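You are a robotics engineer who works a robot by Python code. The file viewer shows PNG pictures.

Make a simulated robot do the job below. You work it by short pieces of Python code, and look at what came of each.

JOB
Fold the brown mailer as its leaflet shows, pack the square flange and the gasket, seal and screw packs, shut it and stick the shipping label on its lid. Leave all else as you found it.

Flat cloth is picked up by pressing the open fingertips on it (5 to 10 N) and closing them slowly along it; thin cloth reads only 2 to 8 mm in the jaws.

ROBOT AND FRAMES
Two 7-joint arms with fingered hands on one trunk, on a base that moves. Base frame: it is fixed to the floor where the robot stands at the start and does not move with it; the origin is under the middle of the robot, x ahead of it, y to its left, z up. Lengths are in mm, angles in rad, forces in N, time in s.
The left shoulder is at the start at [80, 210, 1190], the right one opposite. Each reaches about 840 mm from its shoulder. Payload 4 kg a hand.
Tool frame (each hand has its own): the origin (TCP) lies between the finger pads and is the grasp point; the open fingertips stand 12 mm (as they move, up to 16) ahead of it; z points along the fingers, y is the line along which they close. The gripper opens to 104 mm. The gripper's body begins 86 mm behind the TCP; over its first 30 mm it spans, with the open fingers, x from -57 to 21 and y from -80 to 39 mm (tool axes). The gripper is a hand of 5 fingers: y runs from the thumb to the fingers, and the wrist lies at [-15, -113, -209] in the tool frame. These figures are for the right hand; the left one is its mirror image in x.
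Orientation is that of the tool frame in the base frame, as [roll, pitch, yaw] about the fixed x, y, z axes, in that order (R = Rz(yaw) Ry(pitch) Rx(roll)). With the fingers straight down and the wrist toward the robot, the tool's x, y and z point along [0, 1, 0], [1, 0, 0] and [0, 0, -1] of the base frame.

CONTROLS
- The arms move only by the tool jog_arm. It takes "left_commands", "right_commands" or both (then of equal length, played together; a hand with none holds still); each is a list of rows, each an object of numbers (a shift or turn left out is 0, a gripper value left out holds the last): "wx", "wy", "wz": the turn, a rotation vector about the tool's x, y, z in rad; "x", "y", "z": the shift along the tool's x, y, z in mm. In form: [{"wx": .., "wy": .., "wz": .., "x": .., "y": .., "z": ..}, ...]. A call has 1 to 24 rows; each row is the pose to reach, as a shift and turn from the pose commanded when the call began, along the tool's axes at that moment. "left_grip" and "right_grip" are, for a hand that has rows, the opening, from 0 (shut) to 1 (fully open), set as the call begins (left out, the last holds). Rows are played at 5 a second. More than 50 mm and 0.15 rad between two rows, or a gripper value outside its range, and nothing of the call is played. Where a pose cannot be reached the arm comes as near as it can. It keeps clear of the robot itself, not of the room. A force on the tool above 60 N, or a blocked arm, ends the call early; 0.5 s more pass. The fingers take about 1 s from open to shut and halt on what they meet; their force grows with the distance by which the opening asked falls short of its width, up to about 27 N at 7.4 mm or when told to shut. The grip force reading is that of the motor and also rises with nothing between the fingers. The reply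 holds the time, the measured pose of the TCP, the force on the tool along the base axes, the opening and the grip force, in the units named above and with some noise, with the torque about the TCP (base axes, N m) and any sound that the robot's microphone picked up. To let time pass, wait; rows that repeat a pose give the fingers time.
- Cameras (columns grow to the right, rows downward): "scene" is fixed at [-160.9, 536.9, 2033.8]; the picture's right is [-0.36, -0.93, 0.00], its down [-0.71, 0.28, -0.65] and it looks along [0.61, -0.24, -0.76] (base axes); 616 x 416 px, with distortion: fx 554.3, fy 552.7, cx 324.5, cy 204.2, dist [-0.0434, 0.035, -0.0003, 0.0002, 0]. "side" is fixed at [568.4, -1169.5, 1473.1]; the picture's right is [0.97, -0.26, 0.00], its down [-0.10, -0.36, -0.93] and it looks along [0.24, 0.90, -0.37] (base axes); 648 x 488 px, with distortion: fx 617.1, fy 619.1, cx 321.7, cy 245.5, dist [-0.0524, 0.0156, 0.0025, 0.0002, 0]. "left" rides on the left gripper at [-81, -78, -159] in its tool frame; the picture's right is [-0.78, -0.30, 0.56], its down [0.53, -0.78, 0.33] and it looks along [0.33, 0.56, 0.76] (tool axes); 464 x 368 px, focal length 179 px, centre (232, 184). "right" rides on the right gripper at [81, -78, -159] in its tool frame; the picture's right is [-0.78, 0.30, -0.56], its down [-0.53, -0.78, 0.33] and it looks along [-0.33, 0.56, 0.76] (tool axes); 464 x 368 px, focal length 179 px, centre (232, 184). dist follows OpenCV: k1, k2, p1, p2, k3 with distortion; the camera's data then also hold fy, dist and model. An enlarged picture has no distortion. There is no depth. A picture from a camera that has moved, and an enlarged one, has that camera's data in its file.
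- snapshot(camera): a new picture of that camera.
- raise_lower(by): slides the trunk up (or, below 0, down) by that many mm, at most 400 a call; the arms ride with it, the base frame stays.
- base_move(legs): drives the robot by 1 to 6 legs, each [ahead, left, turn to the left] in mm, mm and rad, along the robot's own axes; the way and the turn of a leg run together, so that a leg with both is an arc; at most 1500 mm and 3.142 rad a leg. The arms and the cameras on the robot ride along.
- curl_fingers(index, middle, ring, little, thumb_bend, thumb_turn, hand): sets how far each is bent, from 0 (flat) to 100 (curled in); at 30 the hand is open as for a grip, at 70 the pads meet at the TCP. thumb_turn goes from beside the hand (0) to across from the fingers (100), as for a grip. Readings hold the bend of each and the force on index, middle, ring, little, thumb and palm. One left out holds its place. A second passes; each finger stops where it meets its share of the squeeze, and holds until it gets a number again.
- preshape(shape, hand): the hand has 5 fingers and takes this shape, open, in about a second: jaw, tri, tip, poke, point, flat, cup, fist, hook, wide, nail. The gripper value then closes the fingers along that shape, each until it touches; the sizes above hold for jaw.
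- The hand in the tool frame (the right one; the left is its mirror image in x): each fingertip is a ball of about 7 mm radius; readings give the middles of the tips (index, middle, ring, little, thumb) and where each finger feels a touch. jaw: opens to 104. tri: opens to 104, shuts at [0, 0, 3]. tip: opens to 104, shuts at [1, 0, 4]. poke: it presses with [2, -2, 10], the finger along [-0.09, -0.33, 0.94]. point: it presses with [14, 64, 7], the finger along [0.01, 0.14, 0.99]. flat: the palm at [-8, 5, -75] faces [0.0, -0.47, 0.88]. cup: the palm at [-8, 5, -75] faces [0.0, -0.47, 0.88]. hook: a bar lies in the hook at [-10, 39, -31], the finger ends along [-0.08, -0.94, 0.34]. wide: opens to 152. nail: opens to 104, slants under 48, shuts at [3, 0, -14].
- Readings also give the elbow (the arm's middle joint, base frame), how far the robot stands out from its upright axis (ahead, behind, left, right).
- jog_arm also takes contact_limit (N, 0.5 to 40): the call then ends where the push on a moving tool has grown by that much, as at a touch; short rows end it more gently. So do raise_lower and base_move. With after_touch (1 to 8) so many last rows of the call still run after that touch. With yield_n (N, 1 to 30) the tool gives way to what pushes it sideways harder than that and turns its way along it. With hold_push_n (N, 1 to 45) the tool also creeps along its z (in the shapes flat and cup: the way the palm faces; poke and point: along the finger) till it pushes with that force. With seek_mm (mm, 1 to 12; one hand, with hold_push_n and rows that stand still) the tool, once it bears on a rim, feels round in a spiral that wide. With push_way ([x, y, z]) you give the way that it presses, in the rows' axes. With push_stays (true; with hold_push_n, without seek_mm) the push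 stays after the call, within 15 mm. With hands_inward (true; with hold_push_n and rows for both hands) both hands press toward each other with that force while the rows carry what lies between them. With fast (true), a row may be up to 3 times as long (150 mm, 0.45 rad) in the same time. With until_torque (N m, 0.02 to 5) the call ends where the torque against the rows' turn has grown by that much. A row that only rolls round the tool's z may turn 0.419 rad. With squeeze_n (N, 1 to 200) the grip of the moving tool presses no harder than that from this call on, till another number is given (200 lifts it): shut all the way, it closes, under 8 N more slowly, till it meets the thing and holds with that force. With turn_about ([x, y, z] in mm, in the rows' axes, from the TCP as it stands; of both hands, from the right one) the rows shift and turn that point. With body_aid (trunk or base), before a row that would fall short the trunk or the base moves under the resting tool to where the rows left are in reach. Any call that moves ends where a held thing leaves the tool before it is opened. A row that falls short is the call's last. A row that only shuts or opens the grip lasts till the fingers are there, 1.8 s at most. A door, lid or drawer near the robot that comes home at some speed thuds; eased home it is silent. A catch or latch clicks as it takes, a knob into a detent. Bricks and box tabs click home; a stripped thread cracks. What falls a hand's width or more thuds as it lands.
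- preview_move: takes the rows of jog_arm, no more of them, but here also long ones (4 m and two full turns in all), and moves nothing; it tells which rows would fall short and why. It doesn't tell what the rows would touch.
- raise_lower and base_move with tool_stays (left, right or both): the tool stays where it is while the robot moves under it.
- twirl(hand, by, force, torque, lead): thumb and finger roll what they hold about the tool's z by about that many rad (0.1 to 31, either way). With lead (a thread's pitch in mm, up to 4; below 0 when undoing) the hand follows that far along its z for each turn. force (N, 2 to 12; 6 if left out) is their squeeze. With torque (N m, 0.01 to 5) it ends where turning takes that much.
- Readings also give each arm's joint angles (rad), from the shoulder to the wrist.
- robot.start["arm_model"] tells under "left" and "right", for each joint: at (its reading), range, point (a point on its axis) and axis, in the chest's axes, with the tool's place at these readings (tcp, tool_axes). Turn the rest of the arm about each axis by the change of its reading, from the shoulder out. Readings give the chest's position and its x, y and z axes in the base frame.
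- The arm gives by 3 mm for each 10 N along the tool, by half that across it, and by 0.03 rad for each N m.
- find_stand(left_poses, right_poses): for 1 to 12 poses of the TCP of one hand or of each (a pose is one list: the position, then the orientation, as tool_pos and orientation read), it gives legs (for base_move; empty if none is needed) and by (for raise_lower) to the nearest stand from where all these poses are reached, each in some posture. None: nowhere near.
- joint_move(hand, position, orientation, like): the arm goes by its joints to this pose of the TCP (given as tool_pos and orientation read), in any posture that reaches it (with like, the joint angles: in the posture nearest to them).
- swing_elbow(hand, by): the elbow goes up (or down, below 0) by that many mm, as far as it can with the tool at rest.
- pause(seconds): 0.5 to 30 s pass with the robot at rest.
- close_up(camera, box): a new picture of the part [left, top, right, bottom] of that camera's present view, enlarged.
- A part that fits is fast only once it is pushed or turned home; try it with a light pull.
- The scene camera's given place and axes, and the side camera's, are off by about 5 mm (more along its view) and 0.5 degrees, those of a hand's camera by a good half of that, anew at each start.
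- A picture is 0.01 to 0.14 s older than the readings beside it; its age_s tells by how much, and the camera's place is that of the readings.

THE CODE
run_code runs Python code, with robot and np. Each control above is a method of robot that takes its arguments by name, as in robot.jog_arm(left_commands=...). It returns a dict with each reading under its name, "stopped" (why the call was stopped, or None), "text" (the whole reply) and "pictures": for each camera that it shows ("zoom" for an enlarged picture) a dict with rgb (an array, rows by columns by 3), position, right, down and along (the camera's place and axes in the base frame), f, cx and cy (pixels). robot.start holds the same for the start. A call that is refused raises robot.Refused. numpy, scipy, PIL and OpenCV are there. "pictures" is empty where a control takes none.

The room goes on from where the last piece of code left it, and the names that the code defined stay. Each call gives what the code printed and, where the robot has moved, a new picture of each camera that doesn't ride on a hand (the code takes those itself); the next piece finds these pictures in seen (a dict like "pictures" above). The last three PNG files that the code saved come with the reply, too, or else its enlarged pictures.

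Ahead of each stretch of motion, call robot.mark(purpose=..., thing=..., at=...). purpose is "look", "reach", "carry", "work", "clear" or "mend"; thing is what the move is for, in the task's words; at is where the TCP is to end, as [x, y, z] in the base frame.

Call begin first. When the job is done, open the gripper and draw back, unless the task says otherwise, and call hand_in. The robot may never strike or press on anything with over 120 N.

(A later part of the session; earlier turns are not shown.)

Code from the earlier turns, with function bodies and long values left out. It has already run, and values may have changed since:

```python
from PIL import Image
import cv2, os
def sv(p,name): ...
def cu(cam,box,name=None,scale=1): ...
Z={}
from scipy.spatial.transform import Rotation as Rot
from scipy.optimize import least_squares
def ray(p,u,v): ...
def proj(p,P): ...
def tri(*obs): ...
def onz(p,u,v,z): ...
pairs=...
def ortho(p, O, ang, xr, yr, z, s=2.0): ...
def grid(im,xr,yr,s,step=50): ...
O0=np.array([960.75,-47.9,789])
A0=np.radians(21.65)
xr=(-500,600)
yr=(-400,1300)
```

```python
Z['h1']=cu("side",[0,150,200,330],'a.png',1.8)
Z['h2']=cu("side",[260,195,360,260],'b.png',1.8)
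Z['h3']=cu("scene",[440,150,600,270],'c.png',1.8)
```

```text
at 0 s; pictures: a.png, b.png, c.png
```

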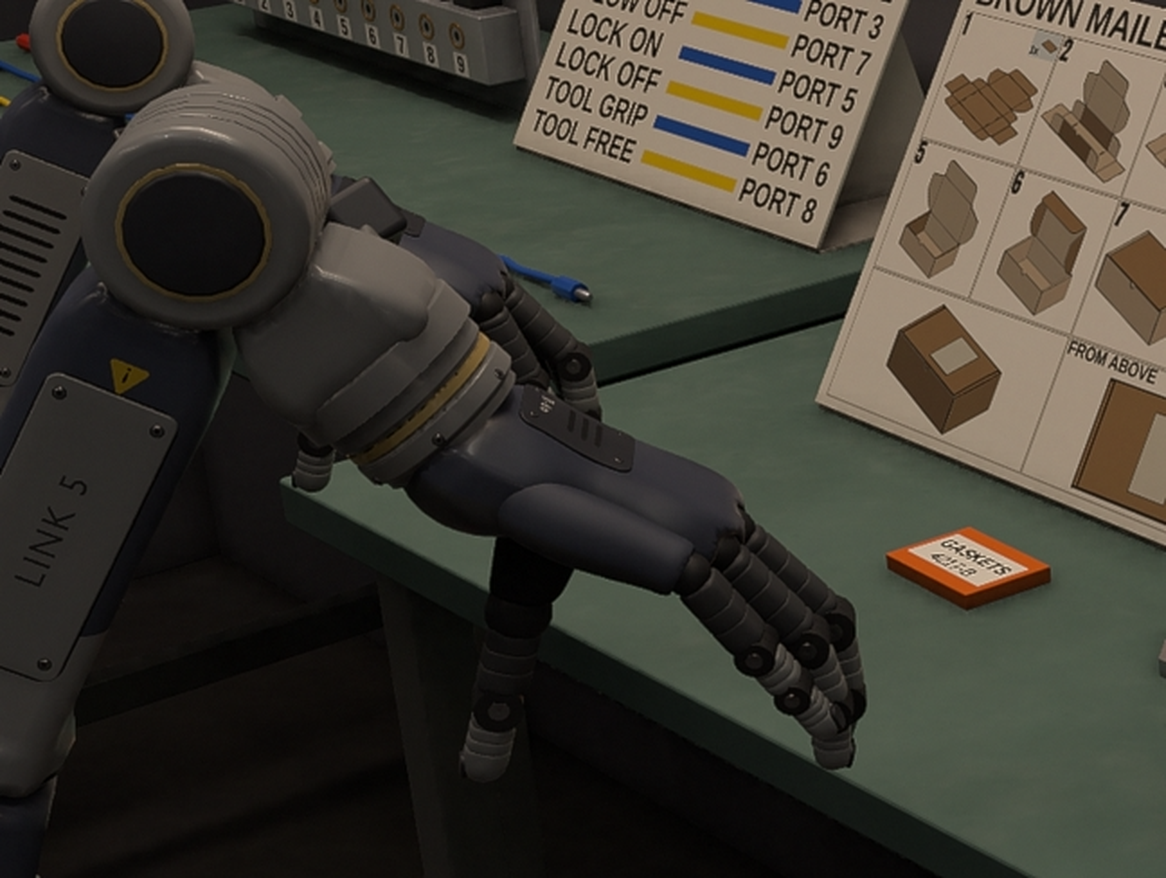

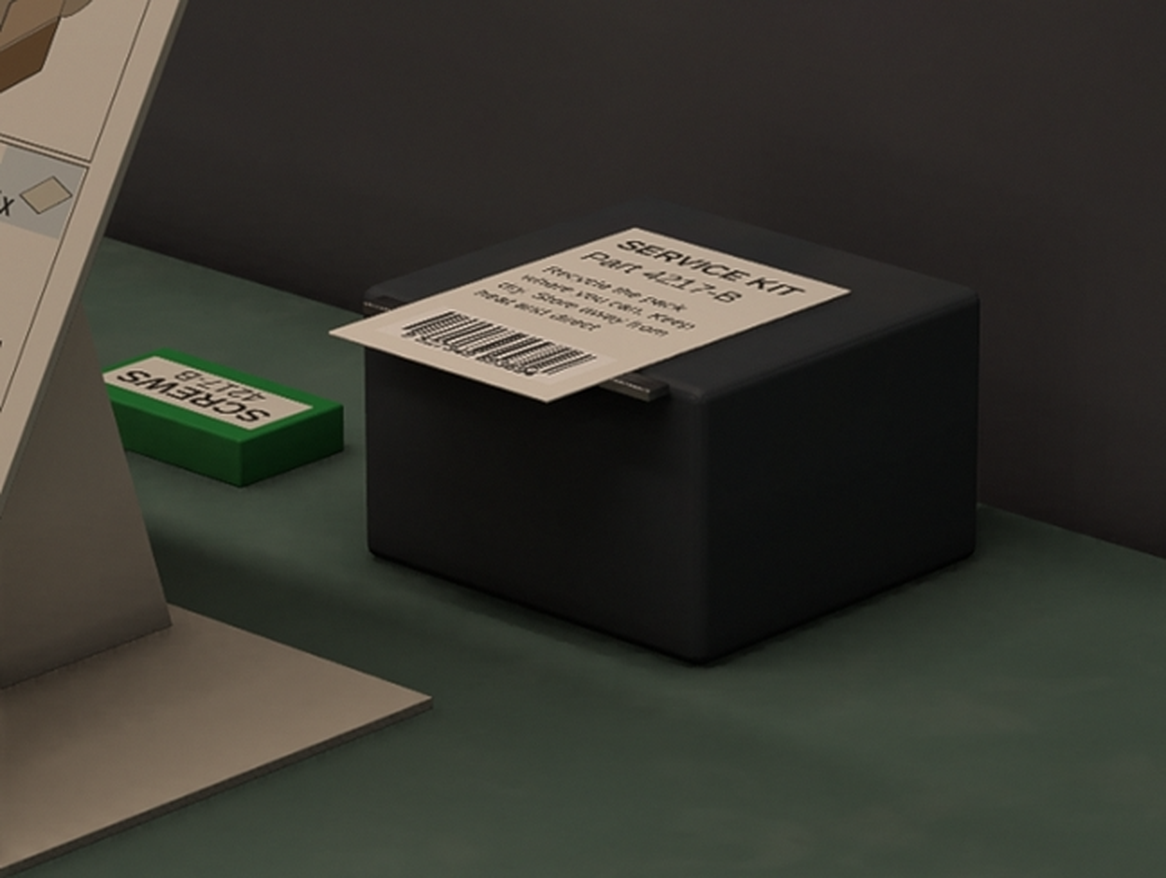

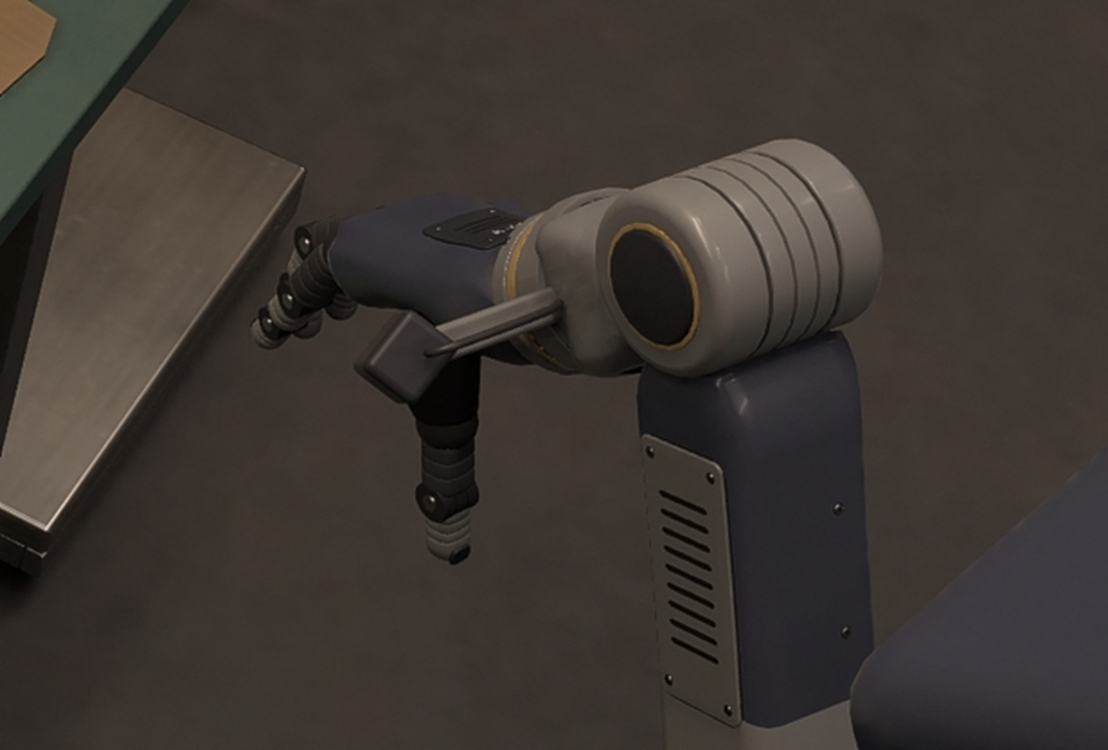

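```python
Z['h1']=cu("side",[70,230,178,312])
st=robot.start
def pose(r,h):
    return np.array(r[h+'_tool_pos'],float),Rot.from_euler('xyz',r[h+'_orientation']).as_matrix()
def planeview(p,O,e1,e2,r1,r2,s):
    a=np.arange(r1[0],r1[1],1/s);b=np.arange(r2[0],r2[1],1/s)
    A,B=np.meshgrid(a,b);P=O+A[...,None]*e1+B[...,None]*e2
    uv=proj(p,P.reshape(-1,3)).reshape(A.shape+(2,)).astype(np.float32)
    im=cv2.remap(np.asarray(p['rgb']).astype(np.uint8),uv[...,0],uv[...,1],cv2.INTER_CUBIC)
    im=(255*(im/255.)**0.6).astype(np.uint8)
    for x in range(int(np.ceil(r1[0]/20))*20,int(r1[1]),20):
        u=int((x-r1[0])*s);ov=im.copy();cv2.line(ov,(u,0),(u,im.shape[0]),(0,255,255),1);im=cv2.addWeighted(ov,.3,im,.7,0);cv2.putText(im,str(x),(u+2,12),0,.45,(255,255,0),1)
    for x in range(int(np.ceil(r2[0]/20))*20,int(r2[1]),20):
        v=int((x-r2[0])*s);ov=im.copy();cv2.line(ov,(0,v),(im.shape[1],v),(0,255,255),1);im=cv2.addWeighted(ov,.3,im,.7,0);cv2.putText(im,str(x),(2,v-2),0,.45,(255,255,0),1)
    return im
P,R=pose(st,'right')
Image.fromarray(planeview(Z['h1'],P,R[:,1],R[:,2],(-100,100),(-150,30),6)).save('a.png')
p=cu("right",[190,140,330,290]); 
im=(255*(p['rgb']/255.)**0.6).astype(np.uint8); Image.fromarray(im).resize((im.shape[1]*2,im.shape[0]*2),Image.LANCZOS).save('b.png')
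p=cu("scene",[465,180,535,245]); 
im=(255*(p['rgb']/255.)**0.6).astype(np.uint8); Image.fromarray(im).resize((im.shape[1]*2,im.shape[0]*2),Image.LANCZOS).save('c.png')
```

```text
at 0 s; pictures: a.png, b.png, c.png
```

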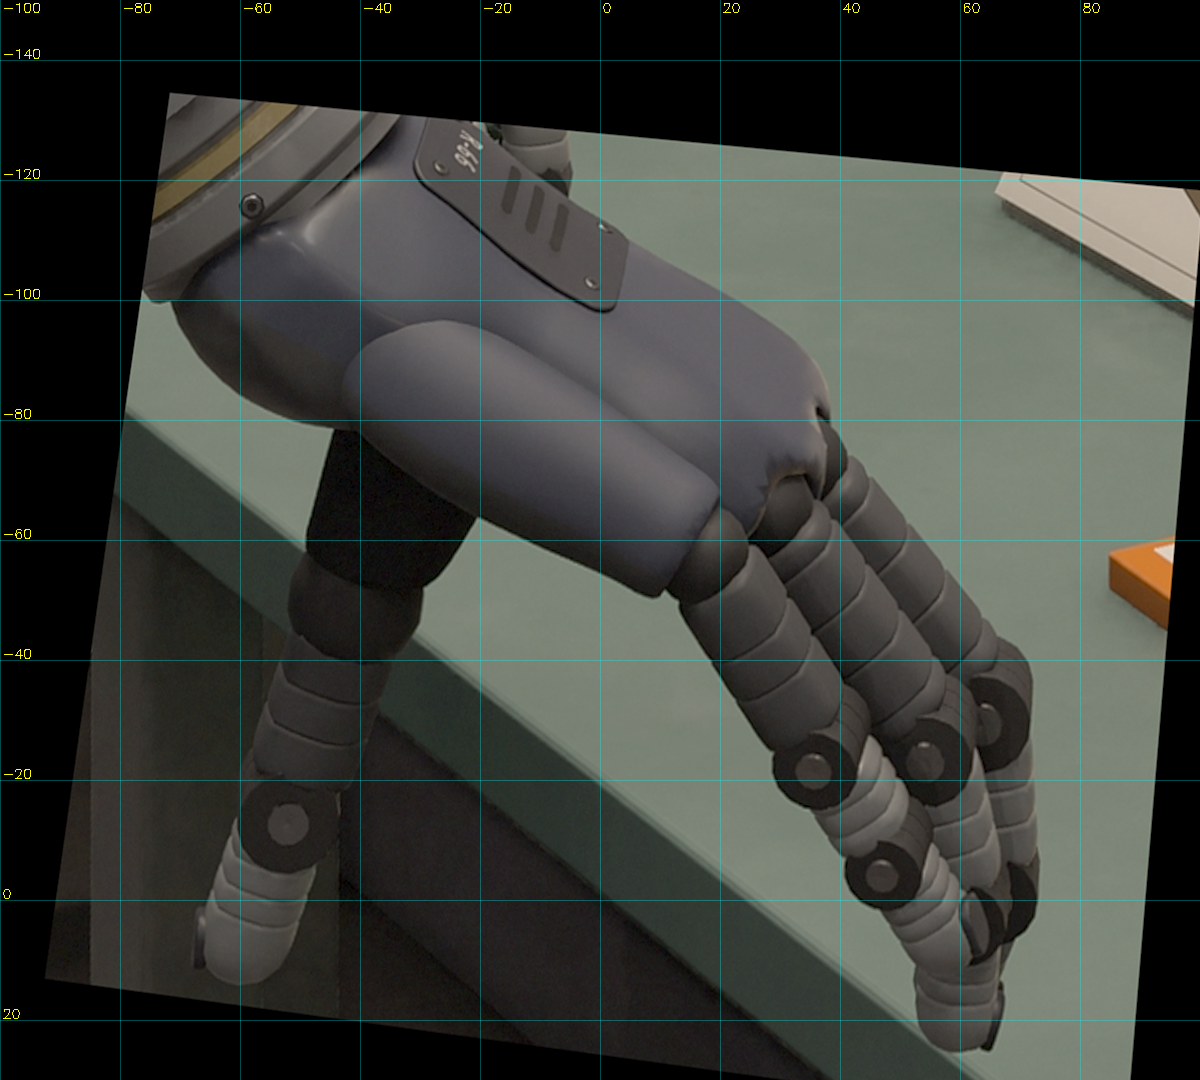

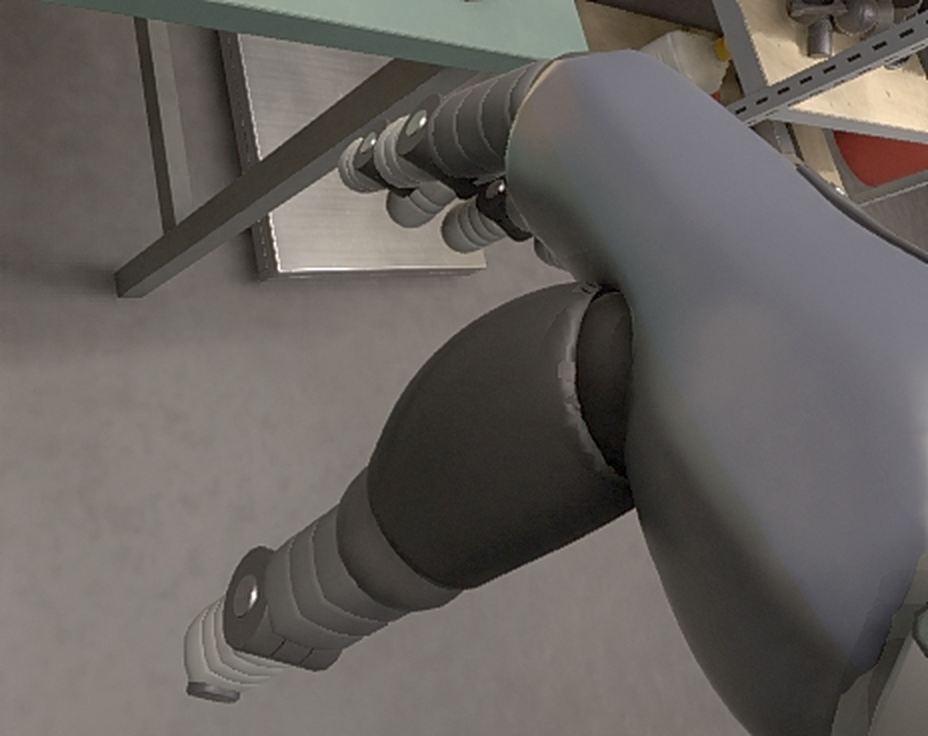

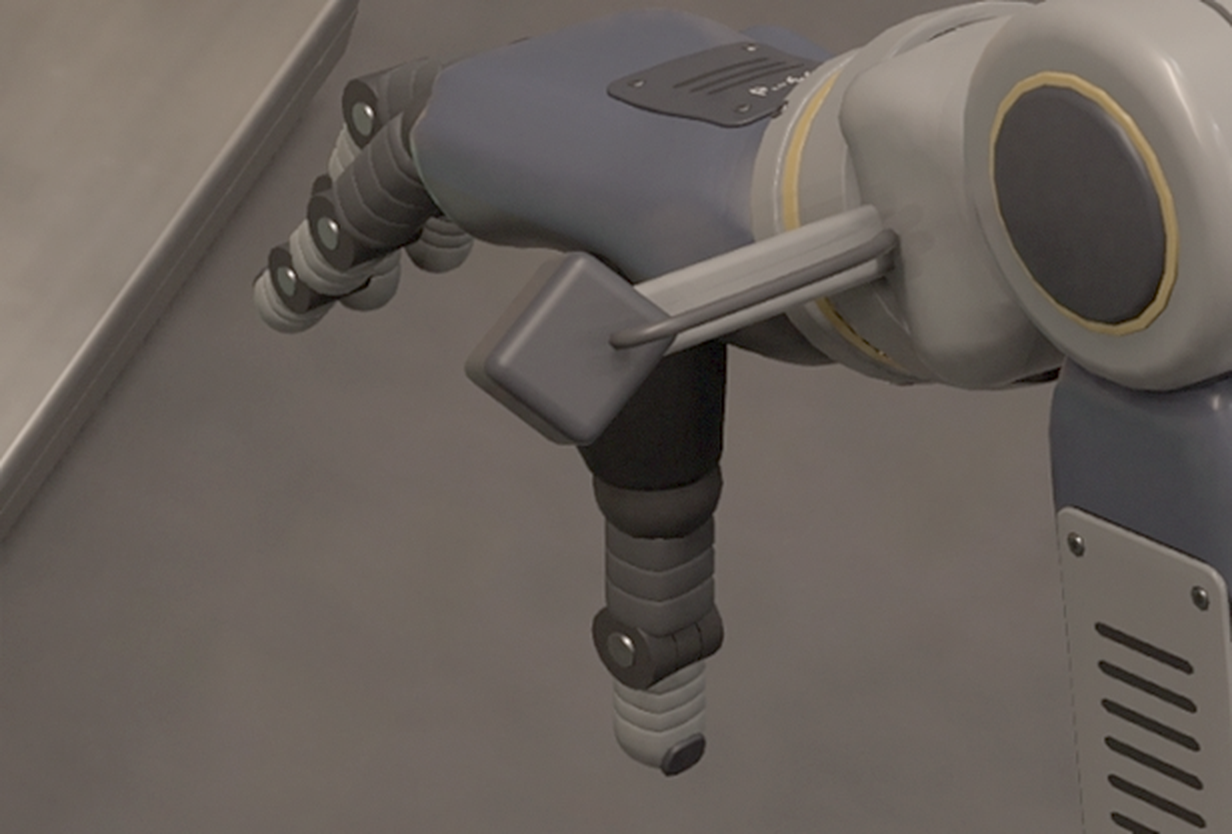

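```python
lib=r'''
from scipy.spatial.transform import Rotation as Rot, Slerp
from scipy.interpolate import PchipInterpolator
def Rz(a): return Rot.from_euler('z',a).as_matrix()
def Ry(a): return Rot.from_euler('y',a).as_matrix()
def Rx(a): return Rot.from_euler('x',a).as_matrix()
D=np.radians
AM=robot.start['arm_model']
def fk(h,q):
    m=AM[h];R=np.eye(3);t=np.zeros(3);pts=[]
    for i in range(7):
        p=np.array(m['point'][i]);a=np.array(m['axis'][i]);a=a/np.linalg.norm(a)
        pts.append(R@p+t)
        Ri=Rot.from_rotvec(a*(q[i]-m['at'][i])).as_matrix()
        t=R@(p-Ri@p)+t;R=R@Ri
    return R@np.array(m['tcp'])+t,R@np.array(m['tool_axes']).T,np.array(pts)
def ik(h,P,R,q0=None,w=0.5):
    m=AM[h];lo,hi=np.array(m['range']).T
    q0=np.clip(np.array(m['at'] if q0 is None else q0),lo+1e-3,hi-1e-3)
    def f(q):
        p,r,_=fk(h,q)
        return np.r_[p-P,200*Rot.from_matrix(r@R.T).as_rotvec(),w*(q-q0)]
    s=least_squares(f,q0,bounds=(lo,hi));e=f(s.x)
    return s.x,np.linalg.norm(e[:3]),np.linalg.norm(e[3:6])/200
RD=np.array([[0,1,0],[1,0,0],[0,0,-1.]])
def ori(yaw=0,pitch=0,roll=0):
    # degrees; yaw to the left, pitch>0 lifts the fingers, roll about the pointing way (right-handed)
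    return Rz(D(yaw))@Ry(-D(pitch))@Rx(D(roll))@RD
'''
exec(lib); open('lib1.py','w').write(lib)
np.set_printoptions(precision=2,suppress=True,linewidth=160)
TZ=786.5
def test(h,dist,Pb,R,cz=1190.7,q0=None,yo=0):
    P=np.array([Pb[0]+dist,Pb[1]+yo,Pb[2]+TZ-cz]);q,e,er=ik(h,P,R,q0)
    print(h,dist,Pb,'q',q,'err %.1f %.3f'%(e,er),'elbow',(fk(h,q)[2][3]+[0,0,cz]).round(0));return q
for dist in (500,560,620):
    test('right',dist,(-135,-60,15),ori(0,15))
    test('right',dist,(-20,-60,70),ori(0,15))
    test('right',dist,(270,-150,5),ori(0,-5))
    test('right',dist,(0,-260,15),ori(90,15))
    test('right',dist,(0,-90,170),ori(90,15))
    test('right',dist,(-10,-120,25),ori(90,0))
    test('left',dist,(0,70,12),ori(-60,0))
    print()
```

```text
right 500 (-135, -60, 15) q [-0.51 -0.32 -0.24  2.03 -0.73 -1.05  0.86] err 0.0 0.000 elbow [ -19. -270.  913.]
right 500 (-20, -60, 70) q [-0.41  0.09 -0.11  1.89 -0.43 -1.18  0.52] err 0.0 0.000 elbow [  86. -209.  890.]
right 500 (270, -150, 5) q [-0.08  1.24  0.06  0.03 -0.13 -0.66  0.12] err 15.6 0.066 elbow [ 354. -188. 1075.]
right 500 (0, -260, 15) q [ 0.31  0.75  0.33  0.83  0.6  -1.99 -1.94] err 0.0 0.000 elbow [ 262. -263.  959.]
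right 500 (0, -90, 170) q [ 0.02  0.76  0.13  1.35  0.93 -2.01 -1.22] err 0.0 0.000 elbow [ 270. -211.  960.]
right 500 (-10, -120, 25) q [-0.04  0.56  0.15  1.26  0.59 -1.83 -1.5 ] err 0.0 0.000 elbow [ 221. -201.  927.]
left 500 (0, 70, 12) q [-0.14  0.39  0.07  1.45  0.5  -1.47 -0.93] err 0.0 0.000 elbow [174. 195. 907.]

right 560 (-135, -60, 15) q [-0.44 -0.15 -0.18  1.91 -0.58 -1.03  0.71] err 0.0 0.000 elbow [  22. -240.  897.]
right 560 (-20, -60, 70) q [-0.38  0.26 -0.06  1.7  -0.36 -1.13  0.45] err 0.0 0.000 elbow [ 132. -190.  896.]
right 560 (270, -150, 5) q [-0.07  1.23  0.02  0.03 -0.11 -0.53  0.14] err 52.9 0.191 elbow [ 354. -190. 1074.]
right 560 (0, -260, 15) q [ 0.33  1.02  0.4   0.36  0.46 -1.79 -2.04] err 0.0 0.000 elbow [ 313. -283. 1019.]
right 560 (0, -90, 170) q [-0.07  0.95  0.33  1.03  0.7  -1.97 -1.4 ] err 0.0 0.000 elbow [ 311. -187. 1003.]
right 560 (-10, -120, 25) q [-0.04  0.77  0.18  0.94  0.53 -1.74 -1.58] err 0.0 0.000 elbow [ 272. -199.  962.]
left 560 (0, 70, 12) q [-0.14  0.59  0.1   1.18  0.48 -1.41 -1.  ] err 0.0 0.000 elbow [226. 187. 931.]

right 620 (-135, -60, 15) q [-0.4   0.03 -0.11  1.75 -0.47 -1.    0.6 ] err 0.0 0.000 elbow [  69. -216.  890.]
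right 620 (-20, -60, 70) q [-0.35  0.43 -0.02  1.48 -0.32 -1.06  0.4 ] err 0.0 0.000 elbow [ 179. -174.  910.]
right 620 (270, -150, 5) q [-0.07  1.23 -0.02  0.03 -0.1  -0.42  0.17] err 95.8 0.295 elbow [ 353. -192. 1073.]
right 620 (0, -260, 15) q [ 0.36  1.21  0.5   0.03  0.33 -1.55 -2.08] err 14.9 0.088 elbow [ 338. -297. 1068.]
right 620 (0, -90, 170) q [-0.03  1.18  0.38  0.59  0.57 -1.81 -1.55] err 0.0 0.000 elbow [ 348. -194. 1061.]
right 620 (-10, -120, 25) q [-0.02  1.04  0.27  0.47  0.41 -1.57 -1.69] err 0.0 0.000 elbow [ 326. -199. 1023.]
left 620 (0, 70, 12) q [-0.13  0.8   0.15  0.83  0.45 -1.31 -1.09] err 0.0 0.000 elbow [278. 180. 969.]
at 0 s; pictures: none, as the robot has not moved
```

```python
lib=r'''
LAST=[robot.start]
def rep(r,hs=('left','right')):
    LAST[0]=r
    print('t',r['time_s'],'stopped:',r['stopped'])
    for l in r['text'].split('\n'):
        if any(w in l.lower() for w in ('sound','click','thud','short','crack','heard')): print('  !!',l)
    for h in hs:
        P,R=pose(r,h);Pb,Rb=toB(P,R)
        print(' ',h,'B',Pb.round(1),'ypr',ypr(Rb).round(1),'F',(BF['R'].T@np.array(r[h+'_force'])).round(1),'w',r[h+'_grip_width'],'gf',r[h+'_grip_force'],'ff',r[h+'_finger forces'])
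def toB(P,R=None):
    Pb=(np.asarray(P,float)-BF['O'])@BF['R']
    return Pb if R is None else (Pb,BF['R'].T@R)
def toW(P,R=None):
    Pw=np.asarray(P,float)@BF['R'].T+BF['O']
    return Pw if R is None else (Pw,BF['R']@R)
def ypr(Rb):
    a=Rot.from_matrix(Rb@RD.T).as_euler('ZYX',degrees=True);return np.array([a[0],-a[1],a[2]])
def setB(x,y,z,a):
    BF.update(O=np.array([x,y,z],float),R=Rz(a),a=a)
def drive_to(x,y,hd,**kw):
    x0,y0,h0=LAST[0]['robot x, y, heading'];th=hd-h0
    d=Rz(-(h0+th/2))@np.array([x-x0,y-y0,0]);k=1 if abs(th)<1e-4 else (th/2)/np.sin(th/2)
    r=robot.base_move(legs=[[float(d[0]*k),float(d[1]*k),float(th)]],**kw);LAST[0]=r;return r
'''
BF={}
exec(lib); open('lib2.py','w').write(lib)
setB(O0[0],O0[1],TZ,A0)
S=toW([-510,0,0])
robot.mark(purpose="reach",thing="brown mailer",at=[float(v) for v in toW([-22,-160,204])])
r=drive_to(S[0],S[1],A0)
print(S,r['text']);rep(r)
```

```text
[ 486.73 -236.06  786.5 ] time_s: 3.6
left_tool_pos: [743.5, 132.3, 949.6]
left_orientation: [-3.138, -0.001, 1.953]
left_force: [-0.2, -0.2, 0.7]
left_torque: [0.02, 0.0, 0.0]
left_grip_width: 103.7
left_grip_force: 0.1
left_shape: jaw
left_bend: [30.0, 30.0, 30.0, 30.0, 30.0, 97.0]
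left_finger forces: [0.1, 0.0, 0.1, 0.0, 0.1, 0.0]
left_fingertips: [[-5.7, 58.9, 2.3], [11.0, 59.1, 4.5], [28.2, 60.7, -0.1], [42.6, 58.2, -18.6], [-0.5, -59.5, 2.2]]
left_joint angles: [0.093, 0.239, 0.248, 2.36, 0.164, -1.974, -0.239]
left_elbow: [535.8, -2.2, 896.9]
right_tool_pos: [1003.2, -210.4, 990.0]
right_orientation: [-3.138, -0.001, 1.951]
right_force: [1.4, 0.3, 0.1]
right_torque: [0.02, 0.02, 0.02]
right_grip_width: 103.5
right_grip_force: 0.1
right_shape: jaw
right_bend: [30.0, 30.0, 30.0, 30.0, 30.0, 97.0]
right_finger forces: [0.0, 0.1, 0.0, 0.1, 0.0, 0.1]
right_fingertips: [[6.0, 57.9, 2.8], [-10.9, 59.4, 3.4], [-27.5, 58.8, -0.2], [-43.5, 56.7, -19.4], [0.2, -59.3, 1.8]]
right_joint angles: [-0.194, 0.621, 0.089, 1.983, -0.124, -1.955, 0.019]
right_elbow: [772.2, -319.0, 934.2]
trunk travel left (down, up): [-565.0, 275.0]
robot x, y, heading: [492.0, -243.3, 0.38]
stands out: [565.0, 270.0, 318.0, 286.0]
chest position: [492.3, -243.0, 1190.2]
chest axes: [[0.9283, 0.3718, -0.0026], [-0.3718, 0.9283, 0.0001], [0.0025, 0.0009, 1.0]]
t 3.6 stopped: None
  left B [-135.4  247.6  163.1] ypr [ 0.2 -0.2  0.1] F [-0.3 -0.1  0.7] w 103.7 gf 0.1 ff [0.1, 0.0, 0.1, 0.0, 0.1, 0.0]
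  right B [ -20.5 -166.7  203.5] ypr [ 0.1 -0.2  0.1] F [ 1.4 -0.2  0.1] w 103.5 gf 0.1 ff [0.0, 0.1, 0.0, 0.1, 0.0, 0.1]
at 4 s; pictures: scene, side
```

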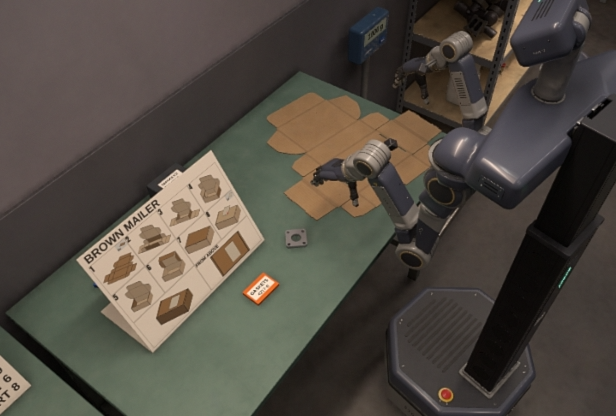

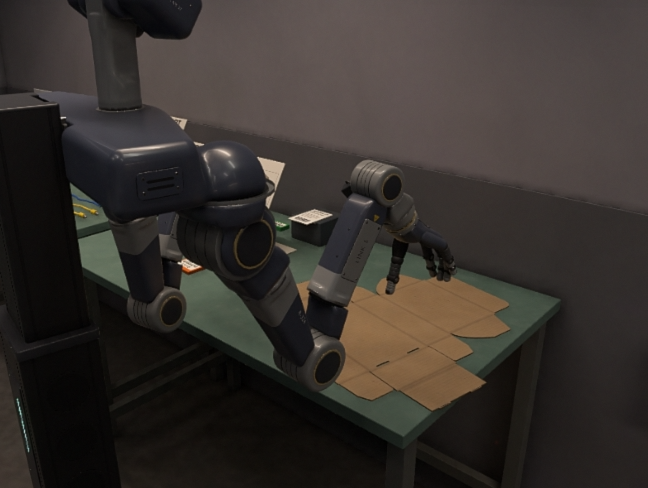

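```python
Z['l1']=cu('left',[100,0,464,200],'a.png',2.5)
Z['r1']=cu('right',[0,0,464,368],'b.png',2.5)
print(Z['l1']['rgb'].shape,Z['r1']['rgb'].shape,Z['l1']['f'],Z['r1']['f'])
xr=(-200,400);yr=(-320,320)
a=grid(ortho(Z['l1'],O0,A0,xr,yr,789,1.2),xr,yr,1.2);b=grid(ortho(Z['r1'],O0,A0,xr,yr,789,1.2),xr,yr,1.2)
Image.fromarray(np.hstack([a,b])).save('c.png')
```

```text
(368, 464, 3) (368, 464, 3) 228.4 179.1
at 4 s; pictures: a.png, b.png, c.png
```

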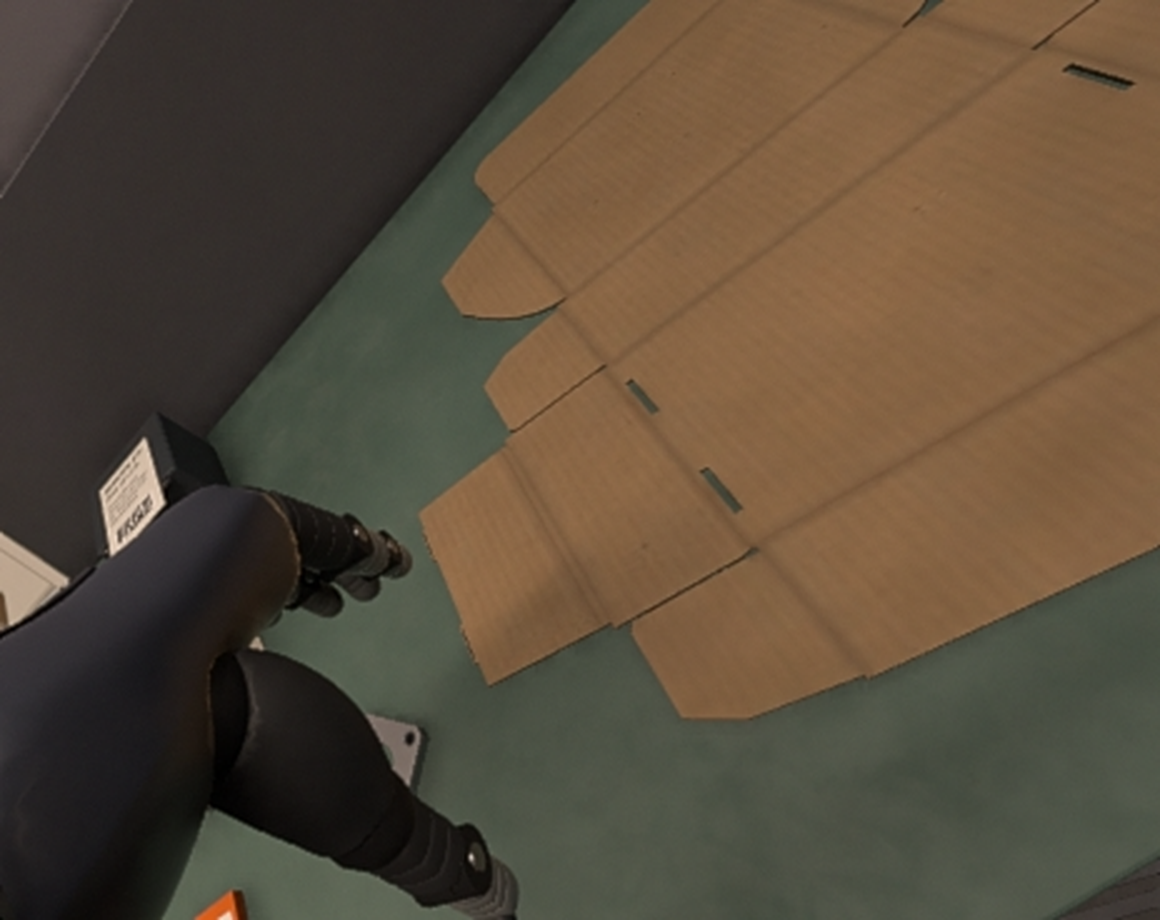

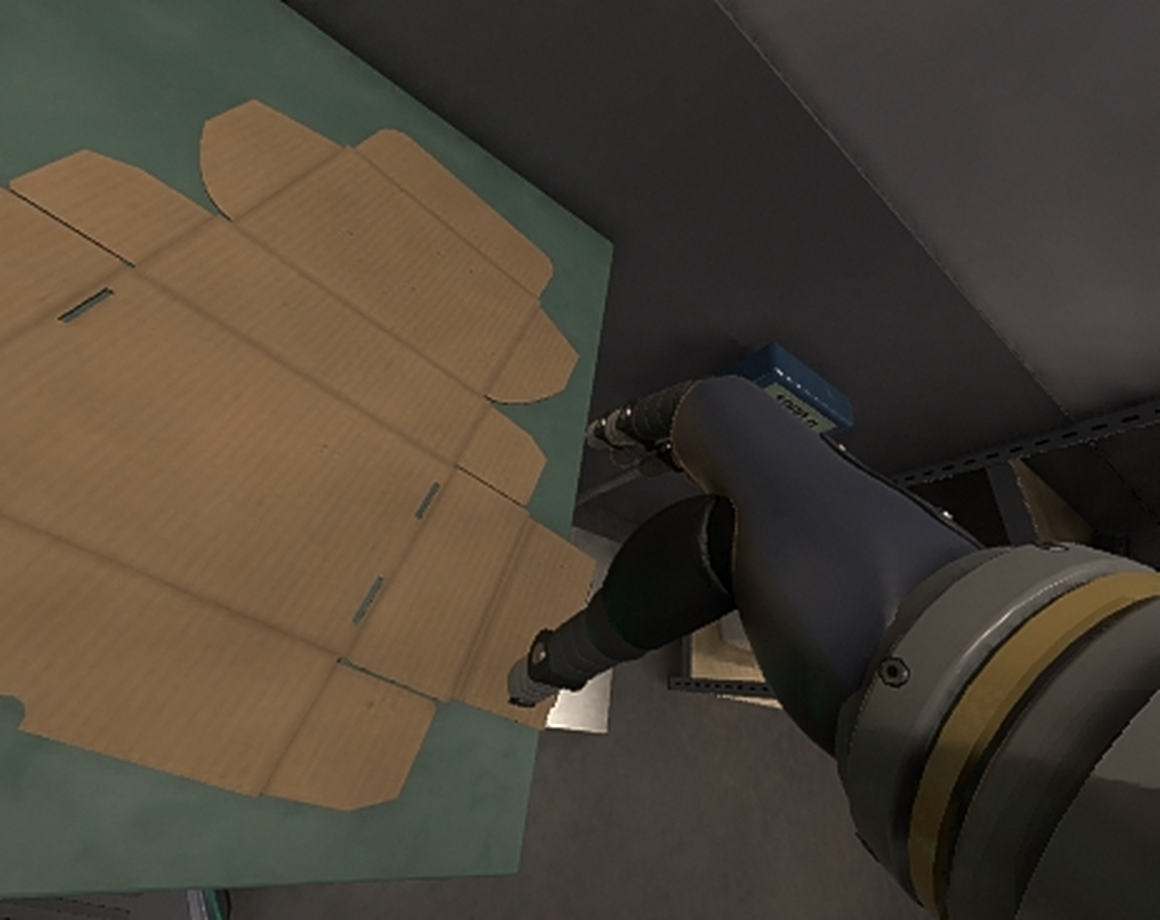

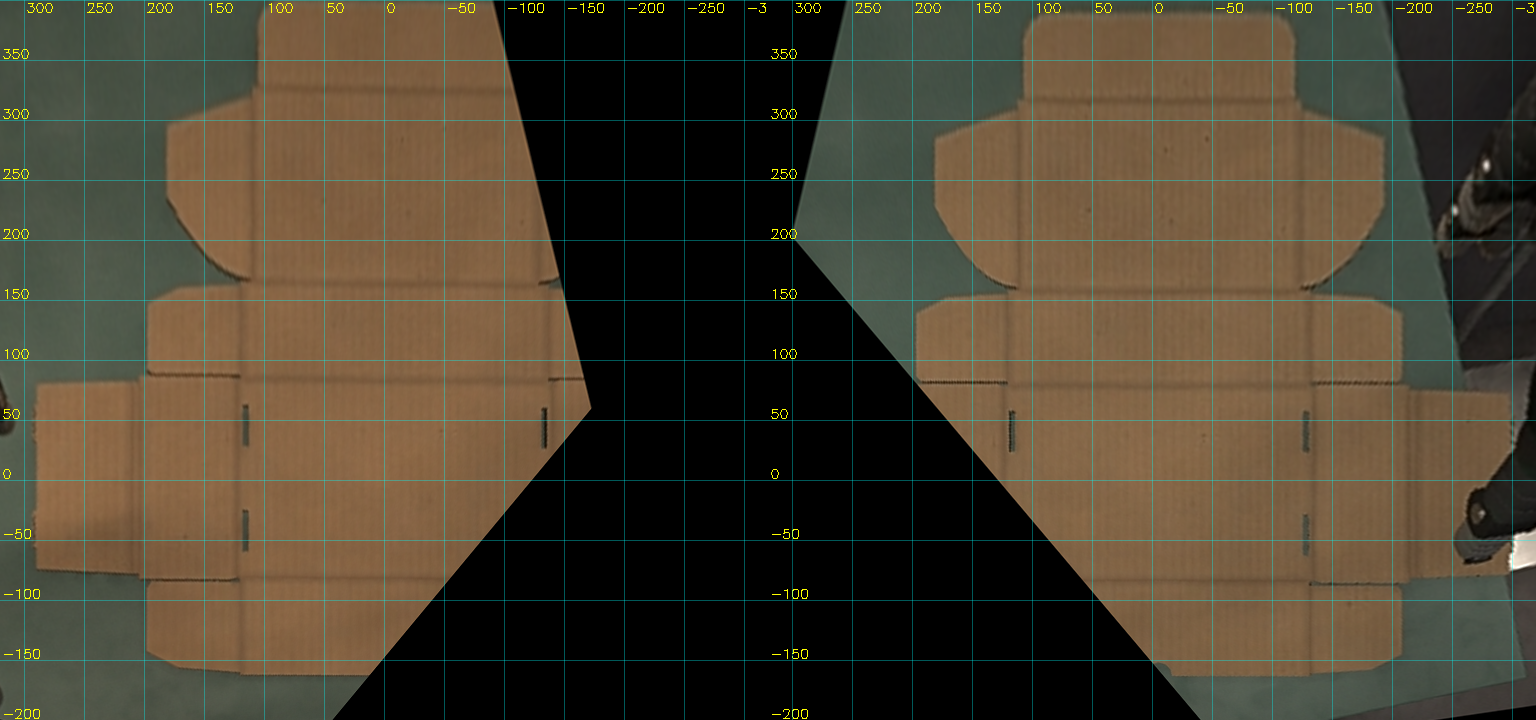

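```python
lib=r'''
CMD={}
def cur(h):
    return CMD[h] if CMD.get(h) is not None else pose(LAST[0],h)
def curB(h): return toB(*cur(h))
def measB(h): return toB(*pose(LAST[0],h))
def rows_of(h,poses):
    P0,R0=cur(h);out=[]
    for Pb,Rb in poses:
        P,R=toW(np.array(Pb,float),Rb);d=R0.T@(P-P0);w=Rot.from_matrix(R0.T@R).as_rotvec()
        out.append(dict(x=float(d[0]),y=float(d[1]),z=float(d[2]),wx=float(w[0]),wy=float(w[1]),wz=float(w[2])))
    return out
def need(h,wps,v,w,start=None):
    ps=[start or curB(h)]+list(wps);s=[0]
    for a,b in zip(ps,ps[1:]):
        s.append(s[-1]+max(1e-3,np.linalg.norm(np.array(a[0])-b[0])/v,Rot.from_matrix(a[1].T@b[1]).magnitude()/w))
    return ps,np.array(s)
def path(h,wps,v=40,w=0.12,n=None,start=None,ease=0.35):
    ps,s=need(h,wps,v,w,start)
    if n is None: n=max(1,int(np.ceil(s[-1]*(1+0.4*ease))))
    u=np.arange(1,n+1)/n;u=(1-ease)*u+ease*(3*u*u-2*u**3);u=np.clip(u*s[-1],0,s[-1])
    PP=np.array([p[0] for p in ps],float)
    Pi=PchipInterpolator(s,PP)(u);Ri=Slerp(s,Rot.from_matrix([p[1] for p in ps]))(u).as_matrix()
    return list(zip(Pi,Ri))
def both(lw,rw,v=40,w=0.12):
    n=max(len(path('left',lw,v,w)),len(path('right',rw,v,w)))
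    return dict(left=path('left',lw,n=n),right=path('right',rw,n=n))
def prev(left=None,right=None):
    kw={}
    for h,p in (('left',left),('right',right)):
        if p: kw[h+'_commands']=rows_of(h,p)
    r=robot.preview_move(**kw);print('preview:',r['text'][:900]);return r
def play(left=None,right=None,lg=None,rg=None,quiet=False,**kw):
    n=len(left or right);k=int(np.ceil(n/24));m=int(np.ceil(n/k))
    for i in range(0,n,m):
        a=dict(kw)
        for h,p,g in (('left',left,lg),('right',right,rg)):
            if p:
                a[h+'_commands']=rows_of(h,p[i:i+m])
                if g is not None and i==0: a[h+'_grip']=float(g)
        r=robot.jog_arm(**a);LAST[0]=r;bad=False
        for h,p in (('left',left),('right',right)):
            if p:
                T=toW(np.array(p[i:i+m][-1][0],float),p[i:i+m][-1][1]);M=pose(r,h)
                e=np.linalg.norm(T[0]-M[0]);er=Rot.from_matrix(T[1].T@M[1]).magnitude()
                special=any(x in kw for x in ('hold_push_n','yield_n'))
                if r['stopped'] or special or e>9 or er>0.08:
                    CMD[h]=None
                    if not special: bad=True;print('   off',h,round(e,1),round(er,3))
                else: CMD[h]=T
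        if bad or r['stopped']: break
    if not quiet or bad or r['stopped']: rep(r,[h for h,p in (('left',left),('right',right)) if p])
    return r
def mark(purpose,thing,atB): robot.mark(purpose=purpose,thing=thing,at=[float(v) for v in toW(atB)])
def shape(h,s):
    r=robot.preshape(shape=s,hand=h);LAST[0]=r;print(h,s,r[h+'_fingertips'],r[h+'_bend'],r[h+'_grip_width']);return r
def tips(h,r=None):
    r=r or LAST[0];P,R=toB(*pose(r,h));return P+np.array(r[h+'_fingertips'])@R.T
def at(tipB,R,off):
    return (np.array(tipB,float)-R@np.array(off,float),R)
def look(cam,PB,half,name=None,scale=2,gam=0.75):
    p0=robot.snapshot(camera=cam)['pictures'][cam];P=toW(PB);u,v=proj(p0,P)[0]
    d=(P-p0['position'])@p0['along'];hw=half*p0['f']/d;H,W=p0['rgb'].shape[:2];hh=hw*H/W
    hw=min(hw,W/2);hh=min(hh,H/2);u=np.clip(u,hw,W-hw);v=np.clip(v,hh,H-hh)
    p=robot.close_up(camera=cam,box=[int(round(x)) for x in (u-hw,v-hh,u+hw,v+hh)])['pictures']['zoom'];p['cam']=cam
    if name: show(p,name,scale,gam)
    return p
def show(p,name,scale=2,gam=0.75,lines=None,dots=None):
    im=(255*(np.asarray(p['rgb'])/255.)**gam).astype(np.uint8)
    im=cv2.resize(im,None,fx=scale,fy=scale,interpolation=cv2.INTER_CUBIC)
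    for L in lines or []:
        uv=(proj(p,toW(np.array(L)))*scale*16).astype(np.int32);cv2.polylines(im,[uv],True,(0,255,255),1,cv2.LINE_AA,4)
    for d in (dots if dots is not None else []):
        uv=proj(p,toW(np.array(d)))[0]*scale;cv2.circle(im,(int(uv[0]),int(uv[1])),3,(255,0,0),-1)
    if name: Image.fromarray(im).save(name)
    return im
'''
exec(lib); open('lib3.py','w').write(lib)
mark('reach','brown mailer',[10,70,15])
shape('left','poke');shape('right','nail')
PL=(np.array([10,70,40.]),ori(-75,0))
PR=(np.array([-150,-70,60.]),ori(0,15))
m=both([PL],[PR]);print(len(m['left']));prev(**m)
```

```text
left poke [[-1.7, 0.0, 3.2], [8.9, -2.8, -42.3], [25.2, -6.8, -50.0], [38.0, -9.7, -56.4], [-13.7, -0.1, -36.9]] [71.0, 90.0, 92.0, 93.0, 100.0, 88.0] 0.0
right nail [[-0.2, 58.2, 1.9], [-7.9, -4.0, -46.5], [-26.3, -7.3, -50.3], [-36.8, -8.6, -56.2], [0.2, -59.3, 1.8]] [31.0, 92.0, 92.0, 93.0, 30.0, 97.0] 97.5
13
preview: every row is in reach
left fingertips at the last pose, as now bent (base frame): [[940.0, 18.0, 824.0], [947.0, 28.0, 874.0], [958.0, 40.0, 882.0], [966.0, 49.0, 888.0], [935.0, 18.0, 868.0]]
right fingertips at the last pose, as now bent (base frame): [[899.0, -147.0, 860.0], [836.0, -182.0, 892.0], [837.0, -199.0, 899.0], [838.0, -210.0, 904.0], [794.0, -190.0, 830.0]]
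at 7 s; pictures: scene, side
```

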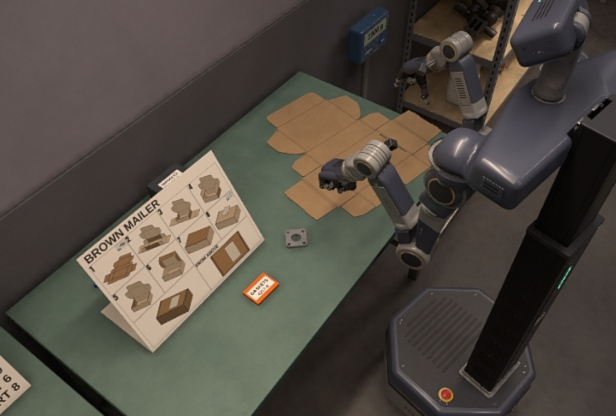

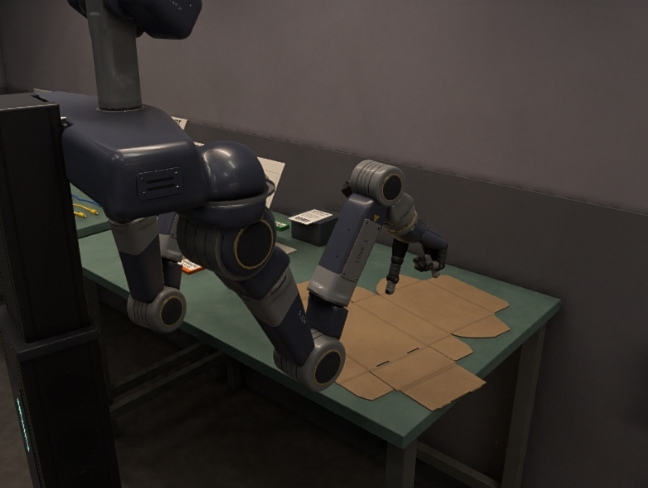

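```python
CAL=[]
def calshot(cam,h,name,half=70):
    t=tips(h);p=look(cam,(t[0]+t[4])/2,half);show(p,name,2,dots=t[[0,4]]);CAL.append((cam,h,p,toW(t)));print(len(CAL)-1,cam,h,(proj(p,toW(t[[0,4]]))*2).round(0),p['f'])
calshot('side','right','a.png',90)
calshot('scene','right','b.png',90)
m=both([PL],[PR])
r=play(**m,rg=0.42)
print(r['right_fingertips'],r['right_bend'],r['right_elbow'],r['left_elbow'])
calshot('side','right','c.png',70)
```

```text
0 side right [[938. 383.]
 [336. 593.]] 4064.3
1 scene right [[326. 244.]
 [920. 599.]] 5568.8
t 15.9 stopped: None
  left B [ 7.7 68.9 38.6] ypr [-75.3  -0.2   0.2] F [0.6 0.1 0.6] w 0.0 gf 0.1 ff [0.1, 0.1, 0.0, 0.1, 0.0, 0.0]
  right B [-150.9  -68.1   60.2] ypr [ 0.1 14.8 -0.4] F [-0.2 -0.3  0. ] w 43.5 gf 0.1 ff [0.1, 0.0, 0.0, 0.0, 0.1, 0.0]
[[1.9, 29.1, -13.4], [-8.8, -2.5, -48.1], [-25.4, -7.2, -54.9], [-35.9, -7.6, -61.7], [1.2, -30.0, -15.2]] [63.0, 93.0, 95.0, 96.0, 40.0, 100.0] [585.0, -496.8, 905.1] [622.1, 29.2, 924.5]
2 side right [[851. 354.]
 [432. 626.]] 5472.7
at 16 s; pictures: scene, side, a.png, b.png, c.png
```

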